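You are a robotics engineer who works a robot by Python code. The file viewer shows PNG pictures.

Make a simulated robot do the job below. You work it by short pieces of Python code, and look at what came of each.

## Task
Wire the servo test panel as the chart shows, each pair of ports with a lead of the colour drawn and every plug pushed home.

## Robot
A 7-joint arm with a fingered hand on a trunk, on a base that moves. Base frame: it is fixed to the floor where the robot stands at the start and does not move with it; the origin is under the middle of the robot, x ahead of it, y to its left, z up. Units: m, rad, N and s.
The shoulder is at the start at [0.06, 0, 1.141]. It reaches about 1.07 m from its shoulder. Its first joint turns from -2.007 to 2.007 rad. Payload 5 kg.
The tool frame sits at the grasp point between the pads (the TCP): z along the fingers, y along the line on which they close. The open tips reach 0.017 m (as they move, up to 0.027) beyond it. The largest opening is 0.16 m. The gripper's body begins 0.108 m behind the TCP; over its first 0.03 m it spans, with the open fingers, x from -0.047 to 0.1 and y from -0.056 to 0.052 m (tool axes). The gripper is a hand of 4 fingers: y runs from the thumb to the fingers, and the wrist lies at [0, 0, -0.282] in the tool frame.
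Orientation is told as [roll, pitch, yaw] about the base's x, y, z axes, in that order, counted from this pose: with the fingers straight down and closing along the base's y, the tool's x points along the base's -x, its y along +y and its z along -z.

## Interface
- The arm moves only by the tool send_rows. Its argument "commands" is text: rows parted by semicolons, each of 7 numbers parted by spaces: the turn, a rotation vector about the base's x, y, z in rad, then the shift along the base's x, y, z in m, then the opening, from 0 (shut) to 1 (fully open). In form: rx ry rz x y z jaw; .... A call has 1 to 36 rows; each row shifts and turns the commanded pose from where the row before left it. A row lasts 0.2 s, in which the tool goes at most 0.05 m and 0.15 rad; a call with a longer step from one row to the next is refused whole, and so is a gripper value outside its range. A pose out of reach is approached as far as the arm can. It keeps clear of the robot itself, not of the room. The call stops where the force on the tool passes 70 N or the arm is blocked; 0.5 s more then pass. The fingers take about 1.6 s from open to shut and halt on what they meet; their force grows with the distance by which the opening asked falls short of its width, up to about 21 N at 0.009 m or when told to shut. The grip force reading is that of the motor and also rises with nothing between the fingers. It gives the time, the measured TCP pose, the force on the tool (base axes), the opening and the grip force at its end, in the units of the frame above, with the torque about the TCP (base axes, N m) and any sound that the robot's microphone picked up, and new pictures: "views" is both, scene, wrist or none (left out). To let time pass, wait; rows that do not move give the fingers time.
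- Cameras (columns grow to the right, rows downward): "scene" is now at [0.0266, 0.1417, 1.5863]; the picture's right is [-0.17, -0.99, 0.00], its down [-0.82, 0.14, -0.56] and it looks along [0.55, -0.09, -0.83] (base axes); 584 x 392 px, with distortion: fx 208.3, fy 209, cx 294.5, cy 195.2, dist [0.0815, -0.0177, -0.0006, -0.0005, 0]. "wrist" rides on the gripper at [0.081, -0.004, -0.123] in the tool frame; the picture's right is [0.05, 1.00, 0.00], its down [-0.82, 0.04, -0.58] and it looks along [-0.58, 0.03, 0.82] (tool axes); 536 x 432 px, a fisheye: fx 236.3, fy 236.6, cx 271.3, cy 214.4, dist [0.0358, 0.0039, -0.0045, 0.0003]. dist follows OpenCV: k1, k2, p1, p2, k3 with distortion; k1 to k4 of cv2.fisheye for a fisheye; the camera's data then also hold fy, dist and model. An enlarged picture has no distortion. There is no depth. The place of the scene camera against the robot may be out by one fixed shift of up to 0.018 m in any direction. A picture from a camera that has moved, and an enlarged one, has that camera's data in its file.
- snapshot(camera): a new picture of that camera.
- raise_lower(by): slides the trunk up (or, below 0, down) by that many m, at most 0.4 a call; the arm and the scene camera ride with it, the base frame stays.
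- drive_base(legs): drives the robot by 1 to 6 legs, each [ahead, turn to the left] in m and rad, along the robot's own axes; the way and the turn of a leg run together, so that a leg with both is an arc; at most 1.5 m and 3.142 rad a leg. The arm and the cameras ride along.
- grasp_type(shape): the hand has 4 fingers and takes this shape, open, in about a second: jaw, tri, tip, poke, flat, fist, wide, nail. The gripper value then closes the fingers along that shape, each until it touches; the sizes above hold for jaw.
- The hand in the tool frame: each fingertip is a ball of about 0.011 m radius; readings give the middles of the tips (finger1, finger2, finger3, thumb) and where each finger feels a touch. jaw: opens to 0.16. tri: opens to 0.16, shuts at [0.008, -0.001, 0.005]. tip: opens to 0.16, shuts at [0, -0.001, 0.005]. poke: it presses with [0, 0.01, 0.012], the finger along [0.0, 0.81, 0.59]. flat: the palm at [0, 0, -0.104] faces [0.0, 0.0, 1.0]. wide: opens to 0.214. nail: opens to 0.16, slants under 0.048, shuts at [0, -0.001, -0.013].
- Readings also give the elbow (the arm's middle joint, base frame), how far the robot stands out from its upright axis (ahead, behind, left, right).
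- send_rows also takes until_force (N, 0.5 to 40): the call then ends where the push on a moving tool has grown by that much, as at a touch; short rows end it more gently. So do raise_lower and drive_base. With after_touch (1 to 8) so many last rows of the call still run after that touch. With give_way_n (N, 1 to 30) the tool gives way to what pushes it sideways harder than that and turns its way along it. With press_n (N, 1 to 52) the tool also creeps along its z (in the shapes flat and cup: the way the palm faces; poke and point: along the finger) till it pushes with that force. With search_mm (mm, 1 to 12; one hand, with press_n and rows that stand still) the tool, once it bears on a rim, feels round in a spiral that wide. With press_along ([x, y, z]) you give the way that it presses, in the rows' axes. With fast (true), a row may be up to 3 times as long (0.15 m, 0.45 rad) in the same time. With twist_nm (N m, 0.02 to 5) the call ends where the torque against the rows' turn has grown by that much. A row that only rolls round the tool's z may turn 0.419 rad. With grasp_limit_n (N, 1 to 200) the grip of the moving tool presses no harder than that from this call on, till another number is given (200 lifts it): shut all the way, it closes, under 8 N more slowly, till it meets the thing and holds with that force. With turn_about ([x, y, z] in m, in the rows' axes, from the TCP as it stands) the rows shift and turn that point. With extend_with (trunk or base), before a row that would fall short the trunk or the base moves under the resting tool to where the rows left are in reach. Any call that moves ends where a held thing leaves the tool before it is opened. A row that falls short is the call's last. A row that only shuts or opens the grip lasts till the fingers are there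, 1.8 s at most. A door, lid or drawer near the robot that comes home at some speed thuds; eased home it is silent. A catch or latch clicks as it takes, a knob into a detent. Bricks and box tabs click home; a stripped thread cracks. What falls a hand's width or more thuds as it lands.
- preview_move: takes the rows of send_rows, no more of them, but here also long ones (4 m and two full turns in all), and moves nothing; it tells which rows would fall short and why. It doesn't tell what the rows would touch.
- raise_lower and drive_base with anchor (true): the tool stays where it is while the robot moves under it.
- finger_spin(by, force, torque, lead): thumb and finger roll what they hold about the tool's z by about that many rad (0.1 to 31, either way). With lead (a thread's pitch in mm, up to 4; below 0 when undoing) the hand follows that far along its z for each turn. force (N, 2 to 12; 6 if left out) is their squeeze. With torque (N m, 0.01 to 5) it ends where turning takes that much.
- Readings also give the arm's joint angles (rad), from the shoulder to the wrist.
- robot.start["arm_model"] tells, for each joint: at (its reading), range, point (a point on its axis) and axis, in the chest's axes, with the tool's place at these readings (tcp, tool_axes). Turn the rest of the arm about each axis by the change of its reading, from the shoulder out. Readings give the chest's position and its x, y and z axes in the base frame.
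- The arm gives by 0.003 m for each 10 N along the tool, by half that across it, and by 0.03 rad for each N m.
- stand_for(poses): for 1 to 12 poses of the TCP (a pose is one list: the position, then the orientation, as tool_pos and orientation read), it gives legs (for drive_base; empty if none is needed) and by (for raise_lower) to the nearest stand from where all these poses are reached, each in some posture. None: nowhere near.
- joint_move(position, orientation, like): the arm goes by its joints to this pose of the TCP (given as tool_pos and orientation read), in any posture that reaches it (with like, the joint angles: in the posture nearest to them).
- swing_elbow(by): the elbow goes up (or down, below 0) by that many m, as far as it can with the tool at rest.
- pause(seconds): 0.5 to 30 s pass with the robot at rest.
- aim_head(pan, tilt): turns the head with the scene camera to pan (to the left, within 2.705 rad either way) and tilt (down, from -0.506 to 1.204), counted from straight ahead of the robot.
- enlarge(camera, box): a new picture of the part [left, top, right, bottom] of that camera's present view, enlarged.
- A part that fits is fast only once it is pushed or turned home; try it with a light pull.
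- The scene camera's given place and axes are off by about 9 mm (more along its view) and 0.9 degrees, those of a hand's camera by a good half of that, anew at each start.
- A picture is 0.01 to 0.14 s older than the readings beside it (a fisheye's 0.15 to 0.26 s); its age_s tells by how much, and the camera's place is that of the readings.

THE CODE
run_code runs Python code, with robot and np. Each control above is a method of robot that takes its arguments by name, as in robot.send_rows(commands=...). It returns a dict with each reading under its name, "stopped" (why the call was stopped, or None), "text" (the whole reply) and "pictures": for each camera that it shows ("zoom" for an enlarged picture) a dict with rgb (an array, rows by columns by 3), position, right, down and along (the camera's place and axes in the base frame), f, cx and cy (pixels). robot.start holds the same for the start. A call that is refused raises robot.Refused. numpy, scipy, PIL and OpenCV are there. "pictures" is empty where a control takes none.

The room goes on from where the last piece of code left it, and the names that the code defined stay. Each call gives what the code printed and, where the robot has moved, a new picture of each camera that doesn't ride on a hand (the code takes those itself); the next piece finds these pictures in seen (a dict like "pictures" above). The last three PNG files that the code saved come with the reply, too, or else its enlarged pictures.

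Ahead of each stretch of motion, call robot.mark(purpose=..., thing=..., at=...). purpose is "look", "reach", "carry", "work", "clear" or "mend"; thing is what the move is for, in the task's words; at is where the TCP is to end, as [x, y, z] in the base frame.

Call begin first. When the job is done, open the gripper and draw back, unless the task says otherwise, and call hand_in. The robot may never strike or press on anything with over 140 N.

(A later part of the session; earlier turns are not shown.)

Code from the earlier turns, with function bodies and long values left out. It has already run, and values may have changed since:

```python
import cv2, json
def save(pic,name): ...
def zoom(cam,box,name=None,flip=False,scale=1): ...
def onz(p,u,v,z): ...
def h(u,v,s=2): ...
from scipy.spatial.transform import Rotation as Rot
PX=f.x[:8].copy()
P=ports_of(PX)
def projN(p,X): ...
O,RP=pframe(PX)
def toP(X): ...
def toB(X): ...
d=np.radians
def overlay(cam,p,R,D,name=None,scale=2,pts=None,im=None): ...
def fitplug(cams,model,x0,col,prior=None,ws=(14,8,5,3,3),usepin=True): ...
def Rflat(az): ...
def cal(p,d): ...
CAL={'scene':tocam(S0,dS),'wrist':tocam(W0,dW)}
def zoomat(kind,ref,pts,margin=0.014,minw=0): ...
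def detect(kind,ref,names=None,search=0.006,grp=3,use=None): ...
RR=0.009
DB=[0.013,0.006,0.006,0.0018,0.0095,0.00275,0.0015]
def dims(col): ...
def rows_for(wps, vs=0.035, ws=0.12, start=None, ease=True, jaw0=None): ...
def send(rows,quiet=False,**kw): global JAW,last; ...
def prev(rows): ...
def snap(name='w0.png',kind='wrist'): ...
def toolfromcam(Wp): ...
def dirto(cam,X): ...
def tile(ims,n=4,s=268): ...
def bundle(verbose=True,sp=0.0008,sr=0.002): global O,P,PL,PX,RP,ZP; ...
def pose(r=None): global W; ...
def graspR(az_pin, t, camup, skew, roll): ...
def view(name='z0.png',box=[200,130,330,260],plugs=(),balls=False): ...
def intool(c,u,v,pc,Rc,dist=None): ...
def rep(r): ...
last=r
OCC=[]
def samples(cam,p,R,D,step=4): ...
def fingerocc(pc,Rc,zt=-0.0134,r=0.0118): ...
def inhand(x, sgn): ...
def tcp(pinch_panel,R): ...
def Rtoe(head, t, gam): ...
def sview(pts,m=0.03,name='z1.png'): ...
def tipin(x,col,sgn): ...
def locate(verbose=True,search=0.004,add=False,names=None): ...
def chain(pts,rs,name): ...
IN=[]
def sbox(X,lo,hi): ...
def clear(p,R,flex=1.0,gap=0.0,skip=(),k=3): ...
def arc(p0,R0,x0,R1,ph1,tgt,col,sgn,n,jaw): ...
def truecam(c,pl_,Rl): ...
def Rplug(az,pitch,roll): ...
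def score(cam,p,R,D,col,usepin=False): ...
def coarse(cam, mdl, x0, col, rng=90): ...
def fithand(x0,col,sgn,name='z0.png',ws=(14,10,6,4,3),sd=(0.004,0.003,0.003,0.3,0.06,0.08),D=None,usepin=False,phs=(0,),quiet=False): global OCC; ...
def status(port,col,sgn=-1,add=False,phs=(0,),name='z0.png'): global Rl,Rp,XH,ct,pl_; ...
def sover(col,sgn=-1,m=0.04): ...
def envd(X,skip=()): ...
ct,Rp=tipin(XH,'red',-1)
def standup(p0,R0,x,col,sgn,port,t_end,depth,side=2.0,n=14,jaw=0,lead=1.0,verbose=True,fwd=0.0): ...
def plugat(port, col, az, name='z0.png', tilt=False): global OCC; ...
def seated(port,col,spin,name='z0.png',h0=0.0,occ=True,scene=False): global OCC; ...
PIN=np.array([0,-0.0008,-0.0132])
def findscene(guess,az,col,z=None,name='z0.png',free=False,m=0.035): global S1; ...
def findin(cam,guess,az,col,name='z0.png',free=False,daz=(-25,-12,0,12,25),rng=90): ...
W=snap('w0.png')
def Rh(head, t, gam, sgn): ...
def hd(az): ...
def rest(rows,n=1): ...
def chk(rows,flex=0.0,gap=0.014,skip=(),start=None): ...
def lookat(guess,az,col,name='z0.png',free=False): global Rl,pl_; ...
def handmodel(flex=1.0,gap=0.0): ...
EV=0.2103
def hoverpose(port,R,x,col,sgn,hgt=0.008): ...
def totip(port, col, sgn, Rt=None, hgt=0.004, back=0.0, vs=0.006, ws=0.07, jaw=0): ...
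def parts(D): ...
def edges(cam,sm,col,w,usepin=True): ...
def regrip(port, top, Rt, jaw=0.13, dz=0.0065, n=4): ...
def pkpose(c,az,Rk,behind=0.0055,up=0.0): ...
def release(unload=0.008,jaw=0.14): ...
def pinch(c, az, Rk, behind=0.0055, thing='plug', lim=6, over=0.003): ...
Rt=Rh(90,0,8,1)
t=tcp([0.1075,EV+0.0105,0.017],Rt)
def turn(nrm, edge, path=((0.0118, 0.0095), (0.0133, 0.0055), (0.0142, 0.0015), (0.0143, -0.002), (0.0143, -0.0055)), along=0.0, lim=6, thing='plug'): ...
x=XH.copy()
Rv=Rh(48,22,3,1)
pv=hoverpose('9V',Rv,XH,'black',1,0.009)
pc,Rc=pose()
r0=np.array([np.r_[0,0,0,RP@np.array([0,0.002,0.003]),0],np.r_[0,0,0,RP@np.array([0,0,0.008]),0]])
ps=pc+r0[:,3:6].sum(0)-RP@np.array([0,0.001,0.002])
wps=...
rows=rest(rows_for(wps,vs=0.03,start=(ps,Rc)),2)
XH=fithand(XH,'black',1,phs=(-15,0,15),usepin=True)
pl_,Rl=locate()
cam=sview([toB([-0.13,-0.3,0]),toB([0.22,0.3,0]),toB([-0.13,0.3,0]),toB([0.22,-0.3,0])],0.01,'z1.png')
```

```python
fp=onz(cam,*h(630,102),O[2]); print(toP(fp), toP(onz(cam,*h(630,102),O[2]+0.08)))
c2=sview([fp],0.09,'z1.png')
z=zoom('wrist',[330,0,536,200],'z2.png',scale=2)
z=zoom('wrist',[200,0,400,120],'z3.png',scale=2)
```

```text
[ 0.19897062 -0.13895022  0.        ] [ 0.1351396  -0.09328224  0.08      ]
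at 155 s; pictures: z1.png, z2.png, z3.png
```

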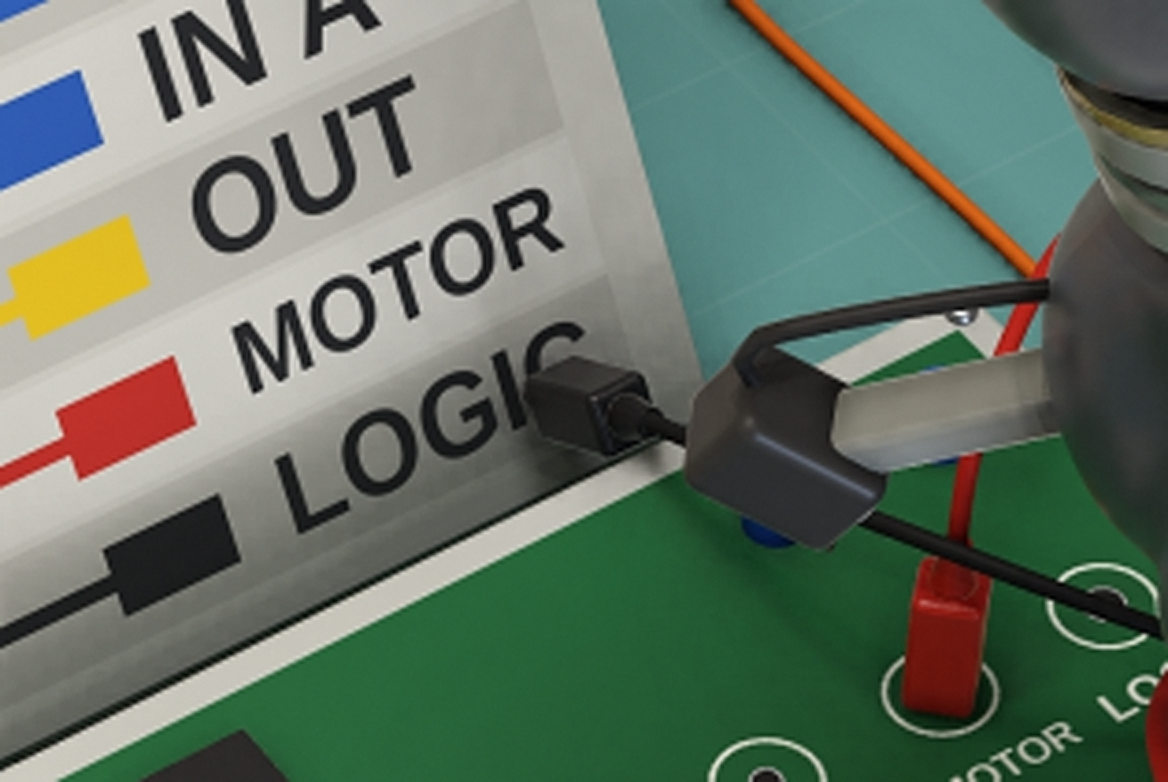

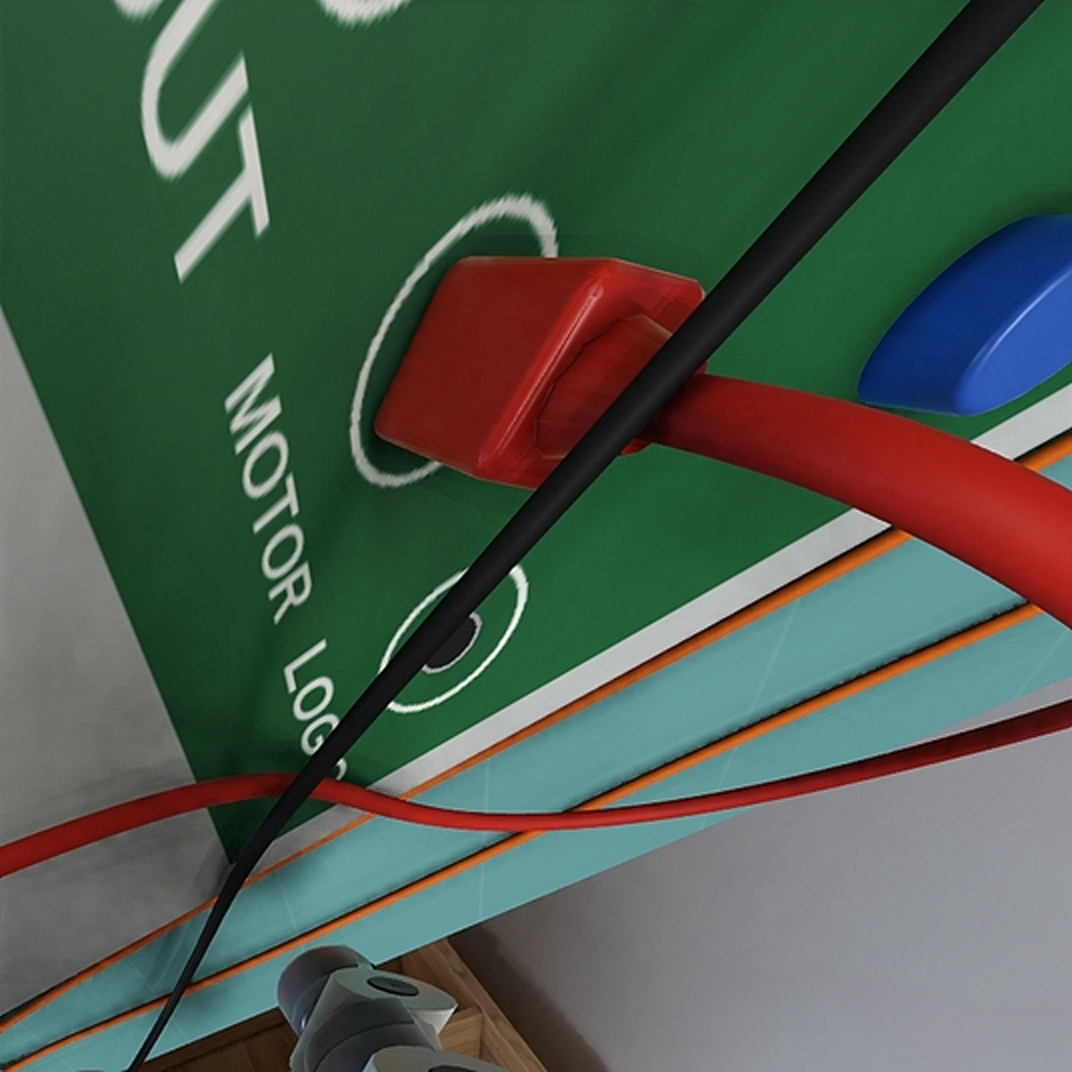

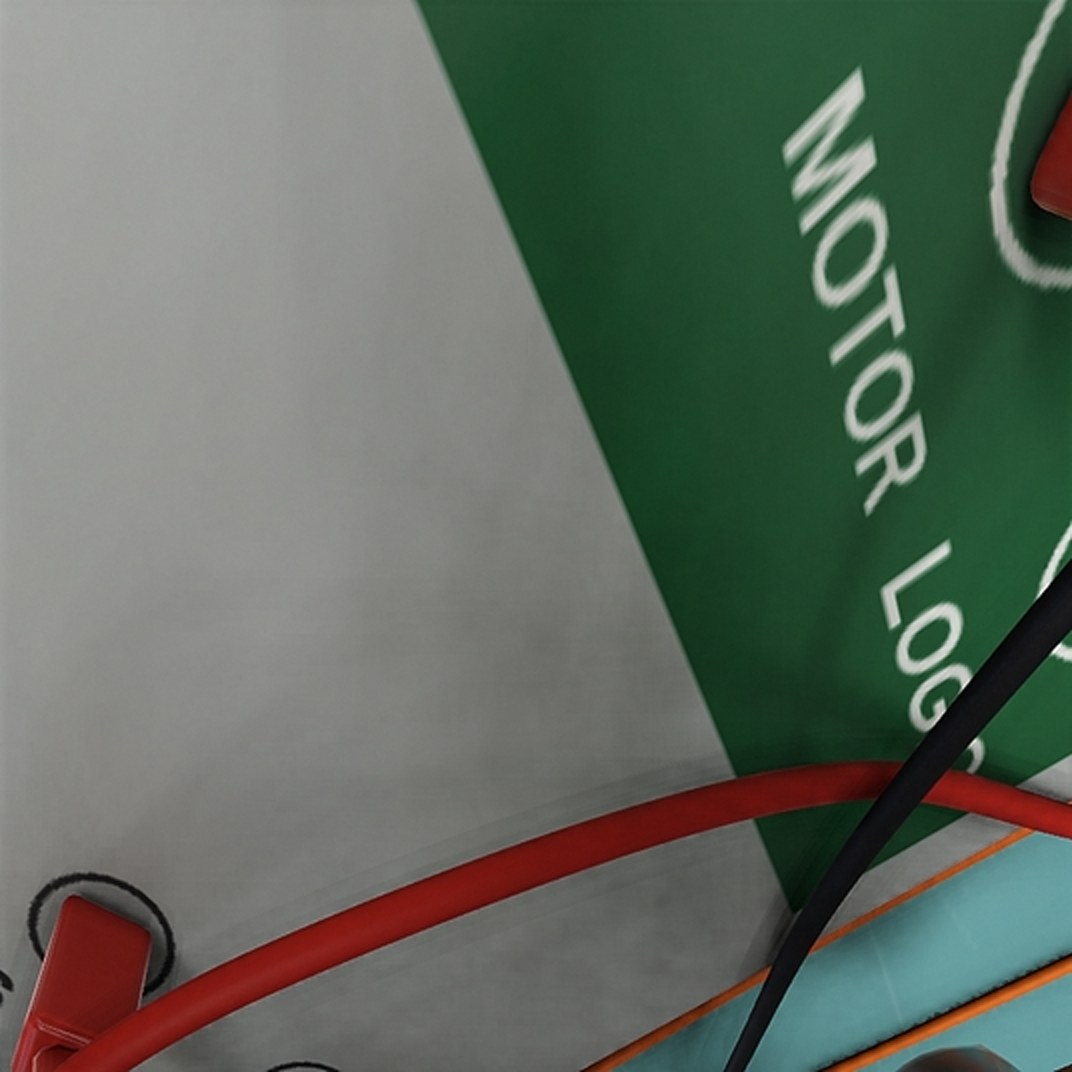

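```python
o=detect('wrist',W,search=0.004,grp=2); print({k:((v[3]*1000).round(2),round(v[1]*1000,2),v[2]) for k,v in o.items()})
def status(port,col,sgn=-1,add=False,phs=(0,),name='z0.png',usepin=True,fit=True):
    global XH,pl_,Rl,ct,Rp
    if fit:
        x=fithand(XH,col,sgn,phs=phs,name=name,usepin=usepin)
        if x is not None: XH=x
    pl_,Rl=locate(add=add); ct,Rp=tipin(XH,col,sgn); ax=RP.T@Rl@Rp[:,0]
    print('tip centre - hole (mm)',((pl_+Rl@ct-P[port])@RP*1000).round(2),'axis',ax.round(3),'off vertical %.1f'%np.degrees(np.arccos(-ax[2])),[(a,float(b)) for a,b in clear(pl_,Rl,skip=(port,))])
status('9V','black',1)
cam=truecam(cal(zoomat('wrist',W,[P['9V']],0.02),CAL['wrist']),pl_,Rl); im=overlay(cam,pl_+Rl@inhand(XH,1)[0],Rl@inhand(XH,1)[1],DB)
for r_ in(0.003,RR): cv2.polylines(im,[np.round(((projN(cam,P['9V']+r_*np.c_[np.cos(np.linspace(0,6.283,40)),np.sin(np.linspace(0,6.283,40)),np.zeros(40)])+0.5)*2-0.5)*16).astype(np.int32)],True,(0,255,255),1,cv2.LINE_AA,4)
save(im,'z1.png')
```

```text
{'LAMP': (array([-2.37,  2.37,  0.  ]), np.float64(9.3), np.int64(60)), '6V': (array([-2.22,  1.85,  0.  ]), np.float64(9.29), np.int64(44)), '9V': (array([-2.18,  1.32,  0.  ]), np.float64(9.31), np.int64(54)), 'LOGIC': (array([-0.8 ,  1.64,  0.  ]), np.float64(9.18), np.int64(44))}
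in hand: behind 8.5 side -0.6 off 8.3 mm; pivot 42.8 yaw 3.4 roll 3.2 deg; n=114 score=105
rings 4 shift [ 1.2 -2.3 -1.3] rot [-0.9 -2.1 -1.1] rms 0.61
tip centre - hole (mm) [ 0.1  -1.92  7.66] axis [ 0.274  0.321 -0.906] off vertical 25.0 [('thumb/6V', 16.6), ('thumb/parts', 18.4), ('nail/parts', 21.4)]
at 155 s; pictures: z0.png, z1.png
```

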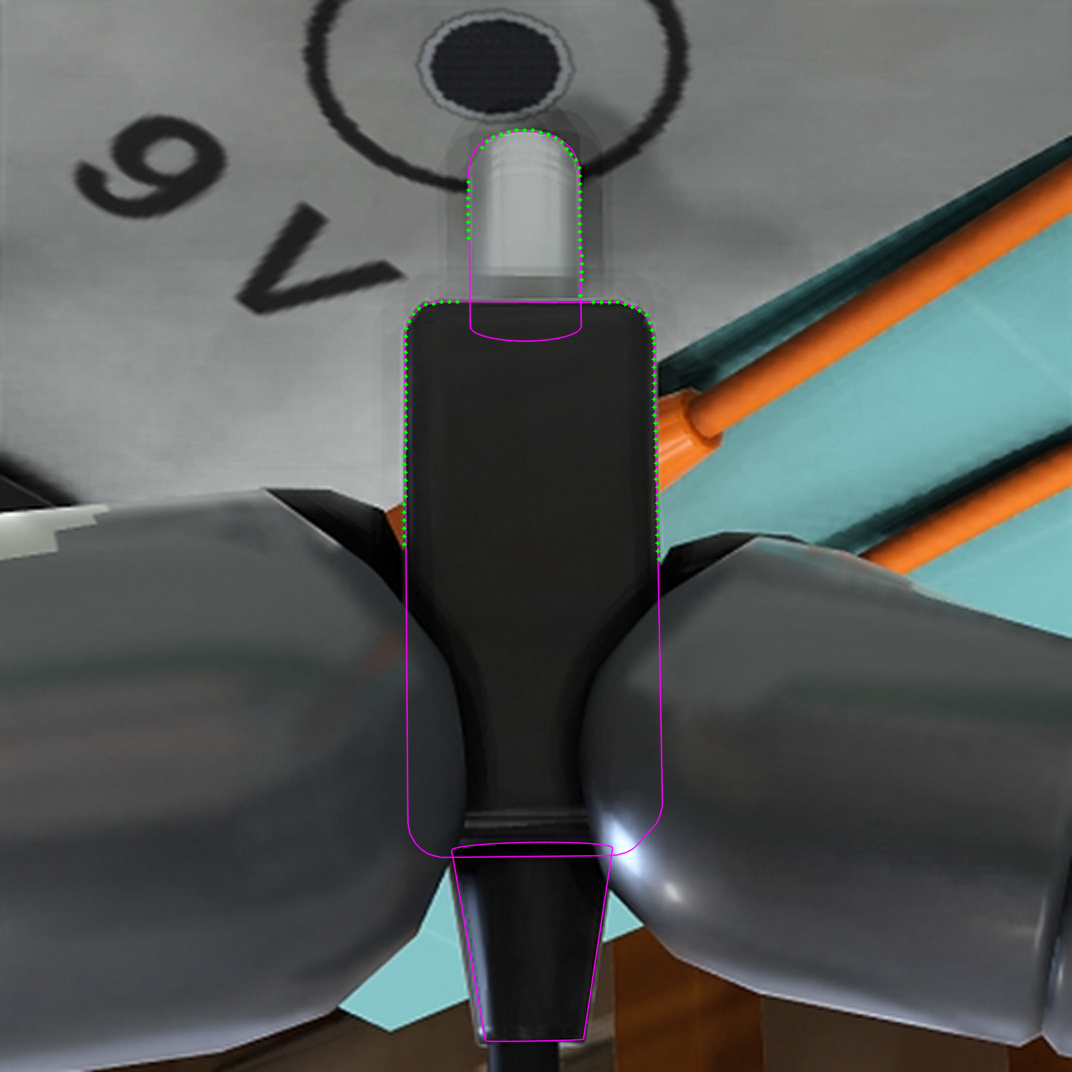

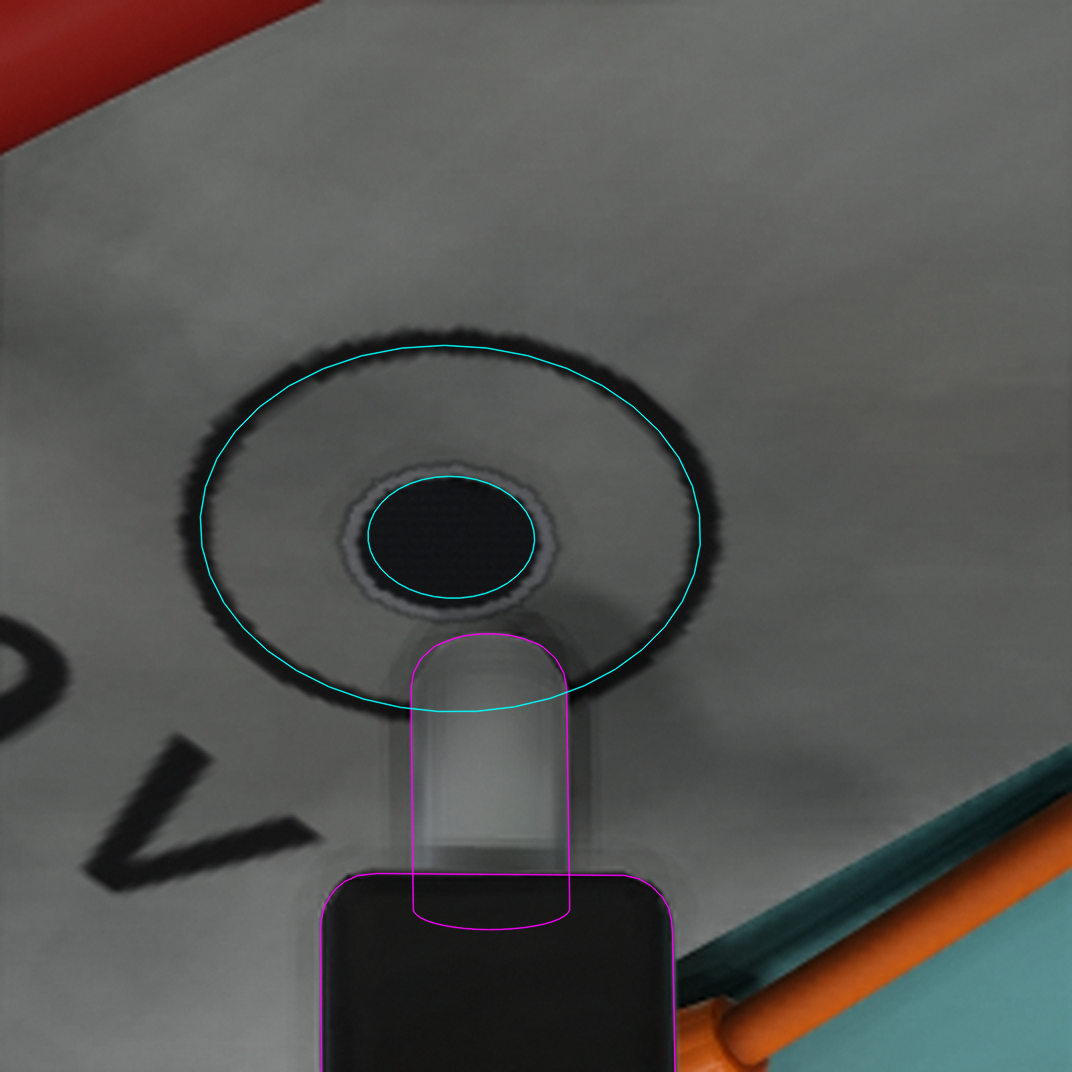

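```python
def nest(port,col,sgn,thing,Rt=None,lim=7,back=0.0003,deep=0.001):
    r1=totip(port,col,sgn,Rt,0.003,back=back,vs=0.004); rows=np.r_[r1,[[0,0,0,0,0,-(0.003+deep)/3,0]]*3]
    robot.mark(purpose='work',thing=thing,at=list(hoverpose(port,Rl if Rt is None else Rt,XH,col,sgn,0.0)))
    send(rest(rows,2),grasp_limit_n=lim,until_force=3); status(port,col,sgn)
nest('9V','black',1,'first plug of the black lead into 9V')
```

```text
stop:  | t 156.6 TCP [-0.006  -0.1926  0.018 ] F [ 0.7 -1.4  0.3] M [-0.02  0.01 -0.02] gap 0.0047 grip 7.0 q [ 0.71  0.84  0.83  1.87 -1.53  1.32  0.69]
   mean force: [0.42, -0.71, 0.59] | touch: [-, [0.0005, 0.0053, -0.008], -, [-0.0008, -0.0067, -0.011]]
in hand: behind 8.1 side -0.7 off 9.8 mm; pivot 41.0 yaw 2.9 roll 3.7 deg; n=131 score=122
rings 4 shift [ 1.  -0.6 -0.8] rot [-0.2 -1.3 -0. ] rms 0.32
tip centre - hole (mm) [-0.63 -0.57  0.54] axis [ 0.301  0.338 -0.892] off vertical 26.9 [('thumb/parts', 11.7), ('thumb/6V', 12.9), ('nail/panel', 15.2)]
at 157 s; pictures: scene, z0.png
```

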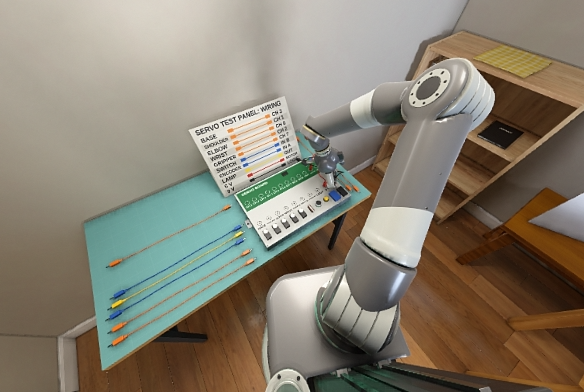

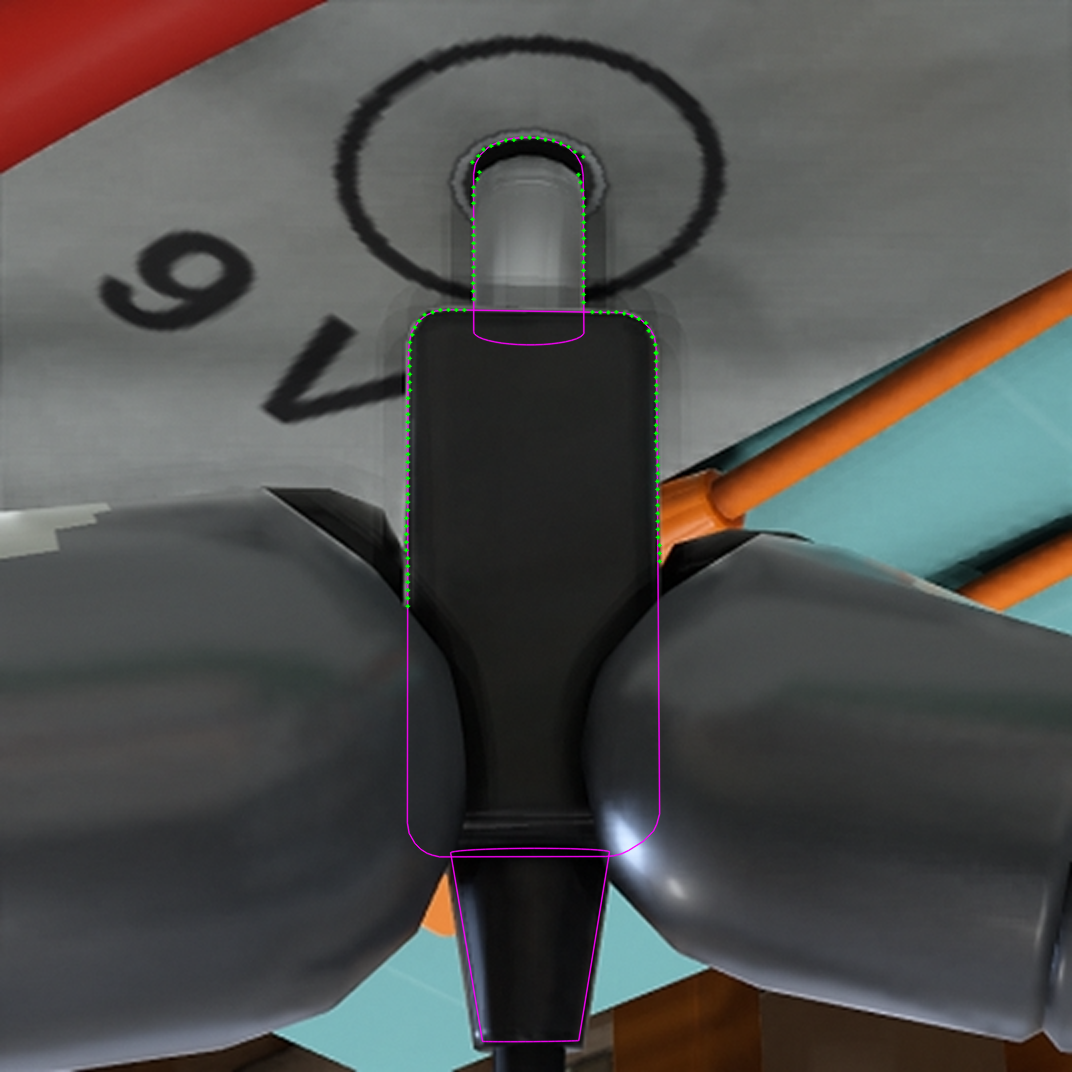

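```python
XH=np.array([0.0085,-0.0006,0.0084,d(42.3),d(3.2),d(3.3)]); status('9V','black',1,fit=False)
rows,x1=standup(pl_,Rl,XH,'black',1,'9V',t_end=43,depth=0.001,side=0.5,n=6)
send(rest(rows,2),grasp_limit_n=7,until_force=7); XH=x1; status('9V','black',1,usepin=False)
```

```text
rings 4 shift [ 1.  -0.6 -0.8] rot [-0.3 -1.3 -0.1] rms 0.32
tip centre - hole (mm) [-0.21  0.09  0.73] axis [ 0.283  0.326 -0.902] off vertical 25.6 [('thumb/parts', 11.7), ('thumb/6V', 12.9), ('nail/panel', 15.2)]
pivot by 5 [('thumb/parts', 11.7), ('thumb/6V', 7.9), ('thumb/6V', 3.1), ('thumb/6V', -1.7)]
stop:  | t 158.4 TCP [ 0.0007 -0.1854  0.0176] F [-0.1  0.2  1.7] M [-0.01 -0.01  0.01] gap 0.0048 grip 7.3 q [ 0.36  0.9   0.6   1.76 -1.7   1.62  0.73]
   mean force: [0.76, -0.45, 1.8] | touch: [-, [0.001, 0.0064, -0.0085], -, [-0.0002, -0.0069, -0.0094]]
in hand: behind 8.9 side -0.5 off 7.2 mm; pivot 53.4 yaw 3.6 roll 2.5 deg; n=78 score=71
rings 4 shift [-0.6 -1.2  0. ] rot [-0.5 -0.7 -1. ] rms 0.31
tip centre - hole (mm) [-0.97 -1.02 -0.56] axis [-0.065 -0.086 -0.994] off vertical 6.2 [('thumb/6V', -2.0), ('outer+1/panel', 7.7), ('nail/panel', 12.3)]
at 158 s; pictures: scene, z0.png
```

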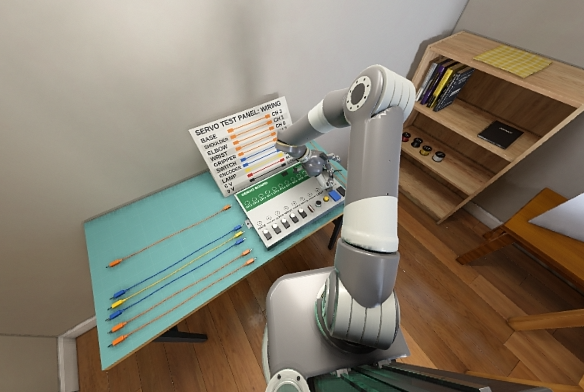

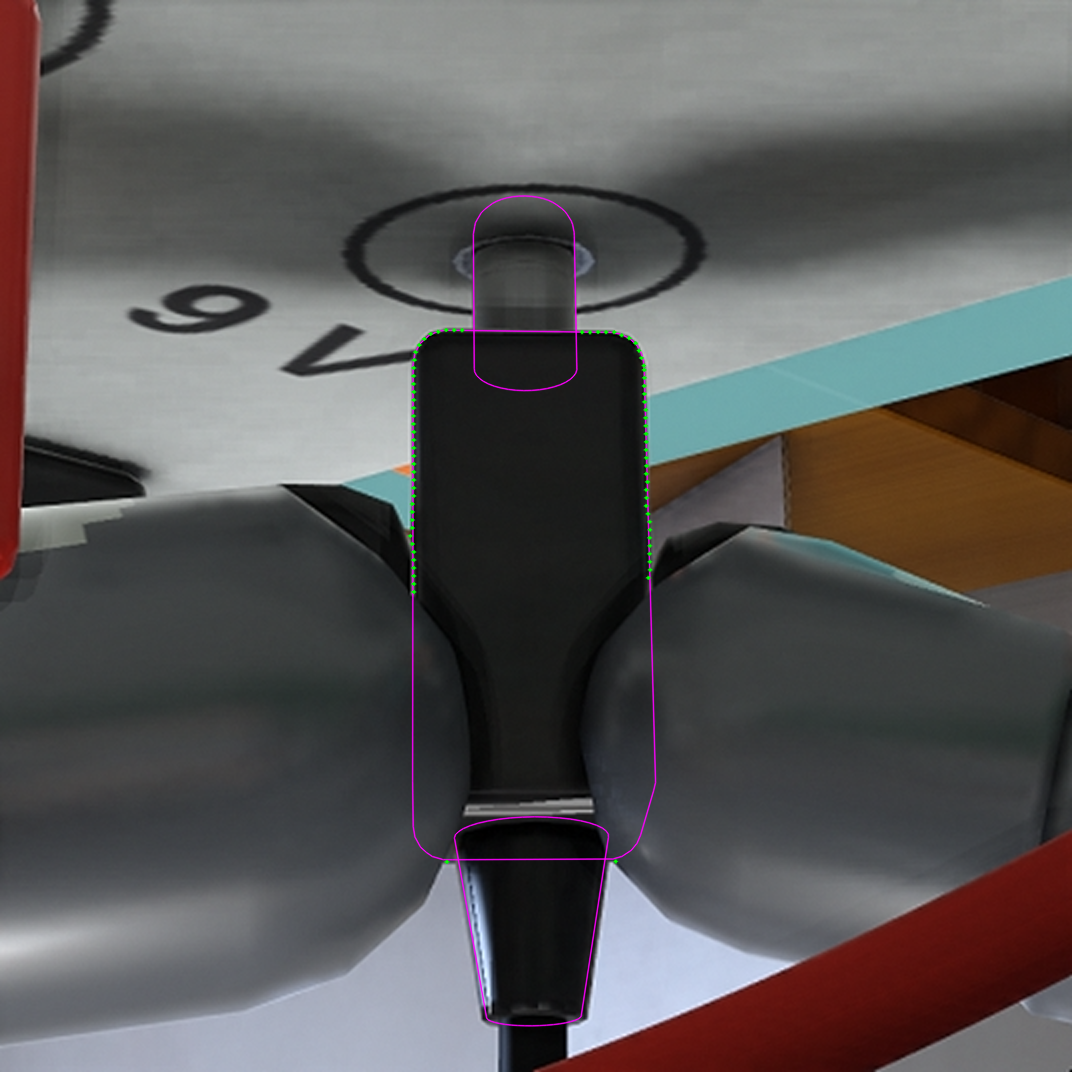

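```python
_envd1=envd
def envd(X,skip=()):
    E=_envd1(X,skip)
    for n in IN:
        if n in skip: continue
        q=toP(P[n]); Y=X-q; r_=np.hypot(Y[:,0],Y[:,1])
        cyl=lambda R_,H:np.where((r_>R_)&(Y[:,2]>H),np.hypot(r_-R_,Y[:,2]-H),np.maximum(r_-R_,Y[:,2]-H))
        E[n]=np.minimum(cyl(0.0075,0.026),cyl(0.003,0.035))
    return E
for da in(0,5,10,15):
    Q=Rot.from_euler('z',d(da)).as_matrix(); p=P['9V']+Q@(pl_-P['9V'])
    print(da,[(a,float(b)) for a,b in clear(p,Q@Rl,k=4)],[(a,float(b)) for a,b in clear(p-[0,0,0.005],Q@Rl,k=4)])
snap(); S1=robot.snapshot(camera='scene')['pictures']['scene']; sover('black',1,0.06)
```

```text
0 [('thumb/6V', 0.1), ('outer+1/panel', 7.7), ('nail/panel', 12.3), ('thumb/parts', 13.3)] [('thumb/6V', -0.3), ('outer+1/panel', 3.9), ('nail/panel', 7.3), ('thumb/parts', 10.3)]
5 [('outer+1/panel', 2.1), ('thumb/6V', 2.9), ('thumb/parts', 10.9), ('nail/panel', 12.3)] [('outer+1/panel', -1.6), ('thumb/6V', 2.5), ('nail/panel', 7.3), ('thumb/parts', 7.5)]
10 [('outer+1/panel', -3.7), ('thumb/6V', 5.7), ('thumb/parts', 8.8), ('nail/panel', 12.3)] [('outer+1/panel', -6.6), ('thumb/parts', 5.1), ('thumb/6V', 5.4), ('nail/panel', 7.3)]
15 [('outer+1/panel', -9.5), ('thumb/parts', 7.2), ('thumb/6V', 8.0), ('outer+1/MOTOR', 12.0)] [('outer+1/panel', -10.1), ('thumb/parts', 3.0), ('nail/panel', 7.3), ('thumb/6V', 7.9)]
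at 158 s; pictures: w0.png, z1.png
```

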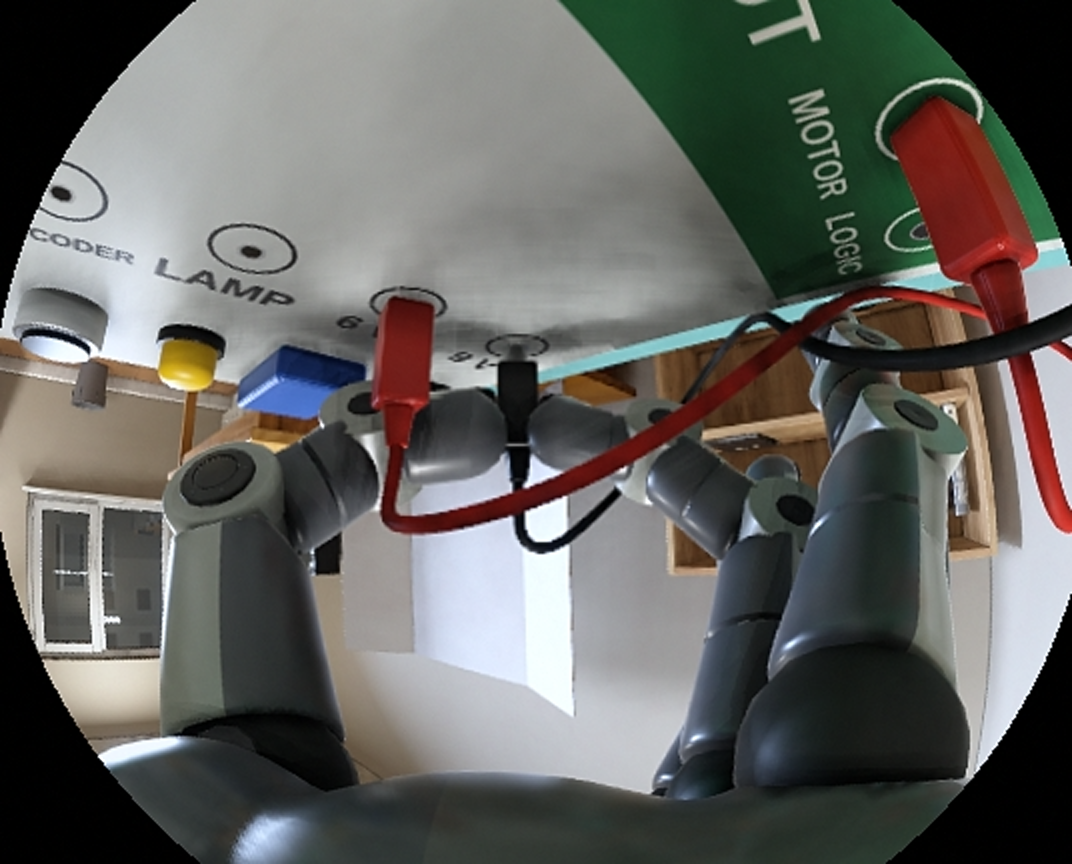

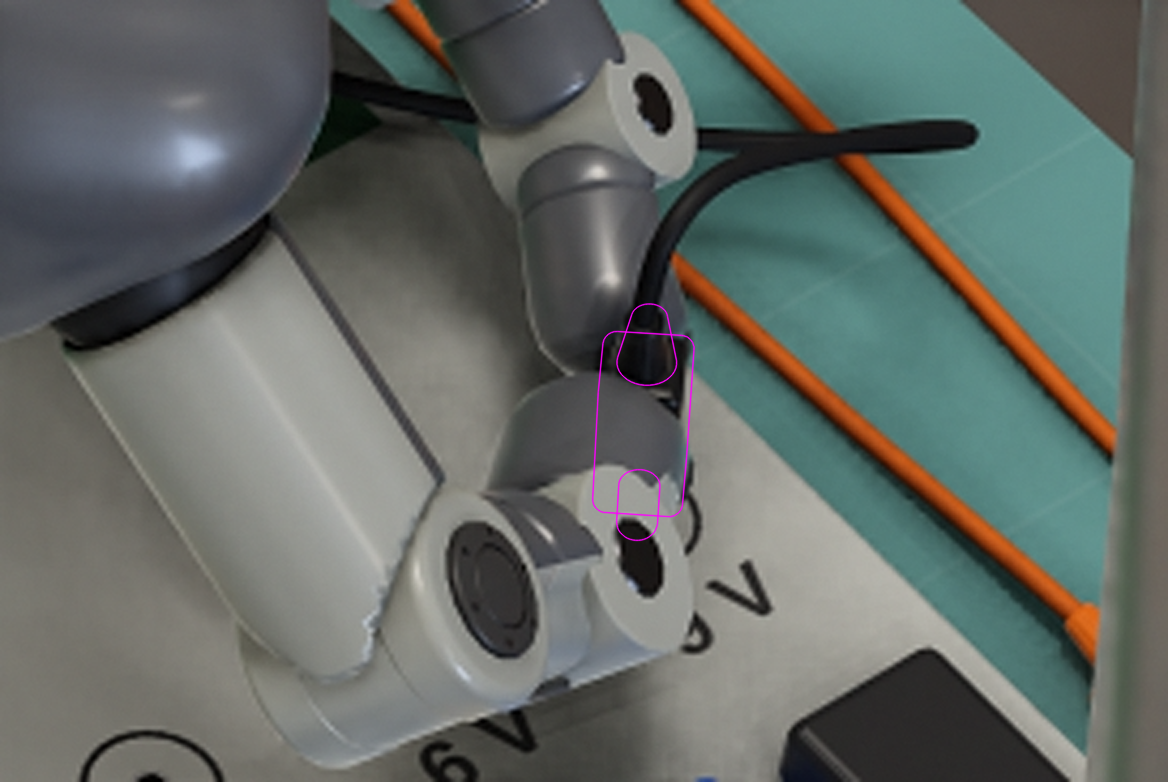

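```python
def halfin(port,col,sgn,lat=(0,0),dz=0.0075,n=5,spin=0.0,lim=13):
    rv=np.array([0,0,d(spin)]); sh=Rot.from_rotvec(rv).apply(pl_-P[port])-(pl_-P[port])+RP@np.r_[lat,0]
    rows=np.array([np.r_[rv,sh+[0,0,-0.0005],0]]+[[0,0,0,0,0,-dz/n,0]]*n,float)
    send(rest(rows,1),grasp_limit_n=lim,until_force=11); status(port,col,sgn,usepin=False)
halfin('9V','black',1,lat=-hd(48)[:2]*0.0012,dz=0.007,spin=2)
```

```text
stop:  | t 160.0 TCP [ 0.0013 -0.1855  0.0131] F [0.9 0.7 8.7] M [ 0.03 -0.06 -0.02] gap 0.0052 grip 13.0 q [ 0.36  0.9   0.6   1.78 -1.71  1.6   0.74]
   touch: [-, [-0.0003, 0.0051, -0.0054], -, [0.0, -0.0073, -0.0066]]
in hand: behind 6.5 side -0.7 off 6.1 mm; pivot 56.0 yaw 3.8 roll 3.0 deg; n=71 score=63
rings 5 shift [ 0.8 -0.2 -0.6] rot [-0.8 -1.8  0.1] rms 0.33
tip centre - hole (mm) [-1.12 -1.24 -2.42] axis [-0.09  -0.12  -0.989] off vertical 8.6 [('thumb/6V', 1.3), ('outer+1/panel', 2.7), ('nail/panel', 7.8)]
at 160 s; pictures: scene, z0.png
```

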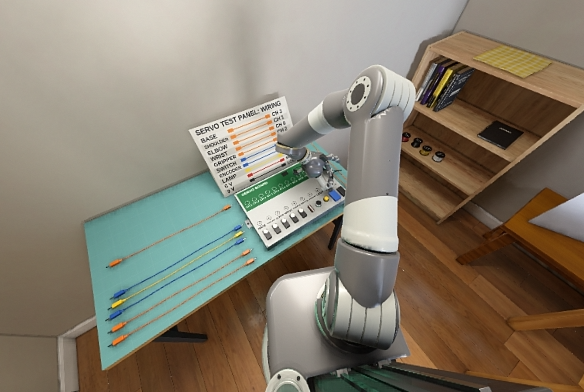

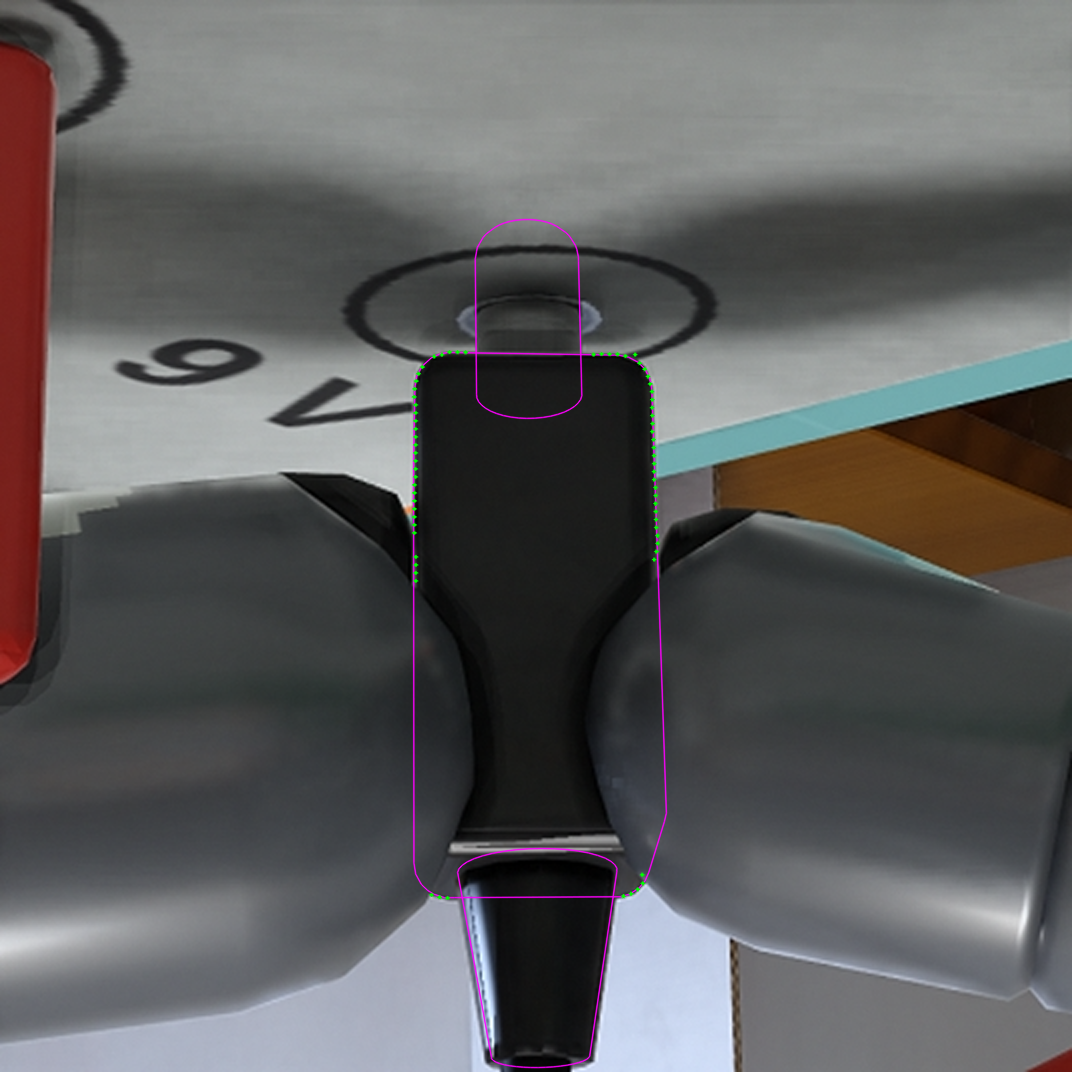

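```python
def inhole(port,col,x0,name='z0.png',occ=True,scene=False,sdt=0.1):
    # x: gap under the body, spin (base), tilt of the top toward u and v
    global OCC,pl_,Rl
    def mdl(x):
        R=Rot.from_rotvec(RP@np.array([-x[3],x[2],0])).as_matrix()@Rflat(x[1])@Rot.from_euler('y',np.pi/2).as_matrix(); return P[port]-R[:,0]*(0.013+x[0]),R,dims(col)
    pl_,Rl=locate(verbose=False); cam=truecam(cal(zoomat('wrist',W,[P[port],P[port]+[0,0,0.03+x0[0]]],0.012),CAL['wrist']),pl_,Rl)
    OCC=fingerocc(pl_,Rl,PIN[2],r=0.0108) if occ else []
    x0=np.array(x0,float); x,E,f=fitplug([cam],mdl,x0,col,prior=lambda x:(x-x0)/np.array([0.005,0.3,sdt,sdt]),ws=(20,14,10,6,4,3),usepin=False); sc_=score(cam,*mdl(x),col); OCC=[]
    overlay(cam,*mdl(x),name=name,pts=[q for _,q in E[0]]); print(port,'gap %.2f mm spin %.0f tilt u %.1f v %.1f deg'%(x[0]*1000,np.degrees(x[1]-PX[3]),*np.degrees(x[2:])),'n',len(E[0]),'score %.0f'%sc_,'pinch',((pl_+Rl@PIN-P[port])@RP*1000).round(1)); return x
xi=inhole('9V','black',[0.0055,PX[3]+d(50),0,0])
```

```text
9V gap 4.21 mm spin 49 tilt u 2.2 v 3.7 deg n 64 score 57 pinch [ 4.8  6.9 22.6]
at 160 s; pictures: z0.png
```

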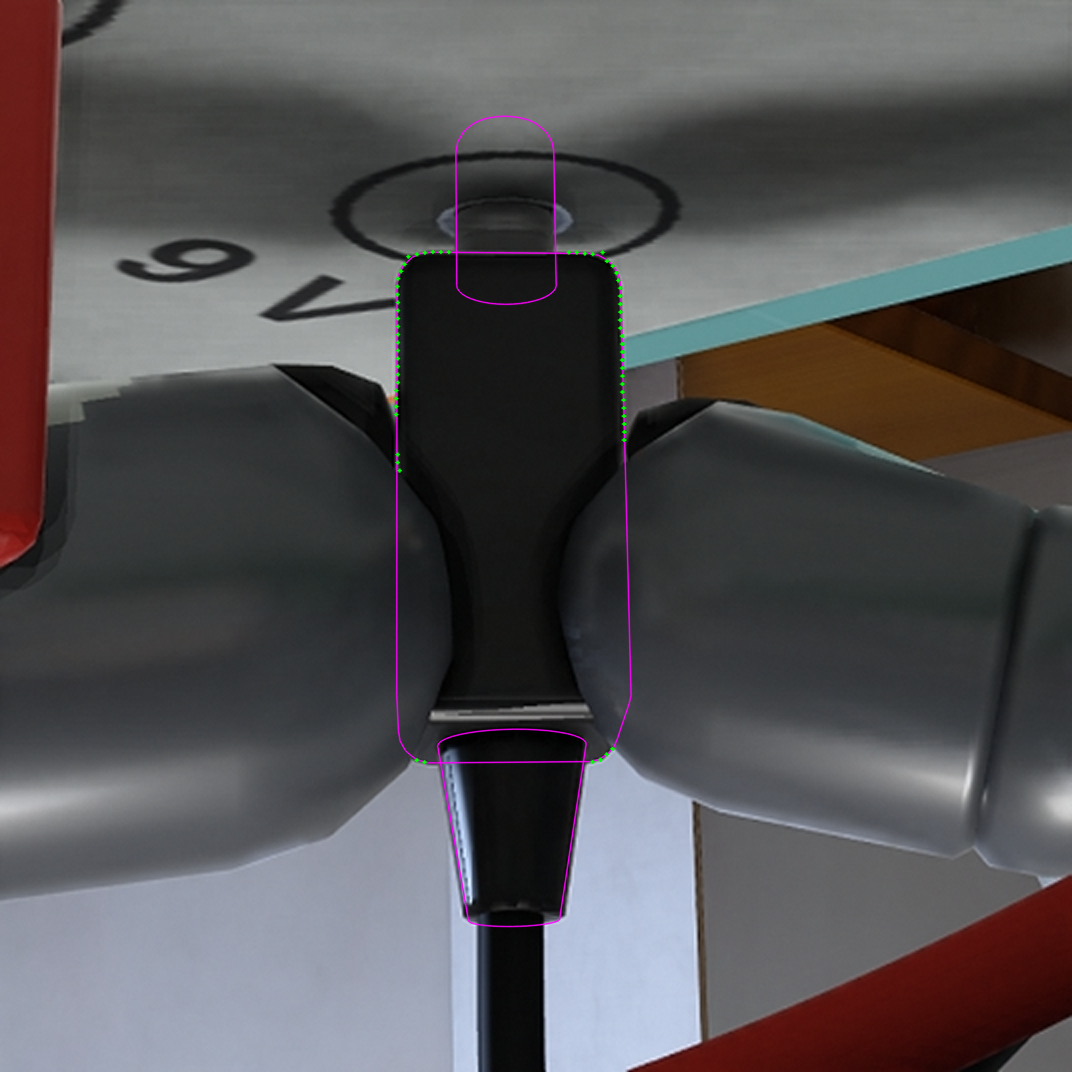

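```python
def press(port,col,xi,Rt,thing,lim=19,extra=0.011):
    rows=regrip(port,0.026+xi[0],Rt); chk(rows,flex=0,gap=0.011,start=(pl_-[0,0,0.003],Rl),skip=(port,))
    robot.mark(purpose='work',thing=thing,at=list(P[port]+[0,0,0.0326]-Rt@PIN))
    send(rest(rows,2),grasp_limit_n=200); x=inhole(port,col,[xi[0],xi[1],0,0],name='z1.png')
    if abs(x[0]-xi[0])>0.002 or np.hypot(*x[2:])>d(10): print('CHECK'); return None
    pp=pl_+Rl@PIN; e=(P[port]-pp)*[1,1,0]; dz=(pp-P[port])[2]-0.0315+extra; n=int(np.ceil(dz/0.002))
    rows=np.array([[0,0,0,0,0,0,0]]+[np.r_[0,0,0,(e/3 if i<3 else e*0)+[0,0,-dz/n],0] for i in range(n)],float)
    r=send(rest(rows,1),until_force=lim); sp=np.arctan2(Rl[1,0],Rl[0,0]); x=inhole(port,col,[0,sp,0,0],sdt=0.01)
    if 'snap' in r['text'] and port not in IN: IN.append(port)
    return x
xs=press('9V','black',xi,Rh(52,0,2.5,1),'first plug of the black lead into 9V'); print(IN)
S1=robot.snapshot(camera='scene')['pictures']['scene']; cam=sview([toB([0.195,-0.135,0])],0.06,'z2.png')
```

```text
n 7 clear [('thumb/6V', 3.0), ('thumb/6V', 4.7), ('thumb/6V', 6.9)] end thumb/6V 16.0
stop:  | t 162.1 TCP [-0.0002 -0.1872  0.0223] F [-0.8 -0.4  0.1] M [ 0.01 -0.04 -0.02] gap 0.0196 grip 0.1 q [ 1.04  0.89  1.03  1.91 -1.29  1.08  0.44]
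   mean force: [0.28, 0.28, 0.37]
9V gap 5.20 mm spin 47 tilt u 0.0 v 1.3 deg n 107 score 85 pinch [ 0.3  0.1 36.1]
stop:  | t 165.2 TCP [ 0.0011 -0.1845  0.0141] F [-1.6 -1.2 14.7] M [ 0.    0.   -0.04] gap 0.0087 grip 10.2 q [ 1.04  0.91  1.03  1.91 -1.32  1.07  0.46]
   touch: [-, [0.0033, 0.0047, -0.0081], -, [-0.0021, -0.0086, -0.0073]] | heard: snap
9V gap -0.02 mm spin 51 tilt u -0.6 v -0.4 deg n 90 score 41 pinch [-0.1 -0.3 27.7]
['6V', 'MOTOR', '9V']
at 165 s; pictures: scene, z1.png, z0.png, z2.png
```

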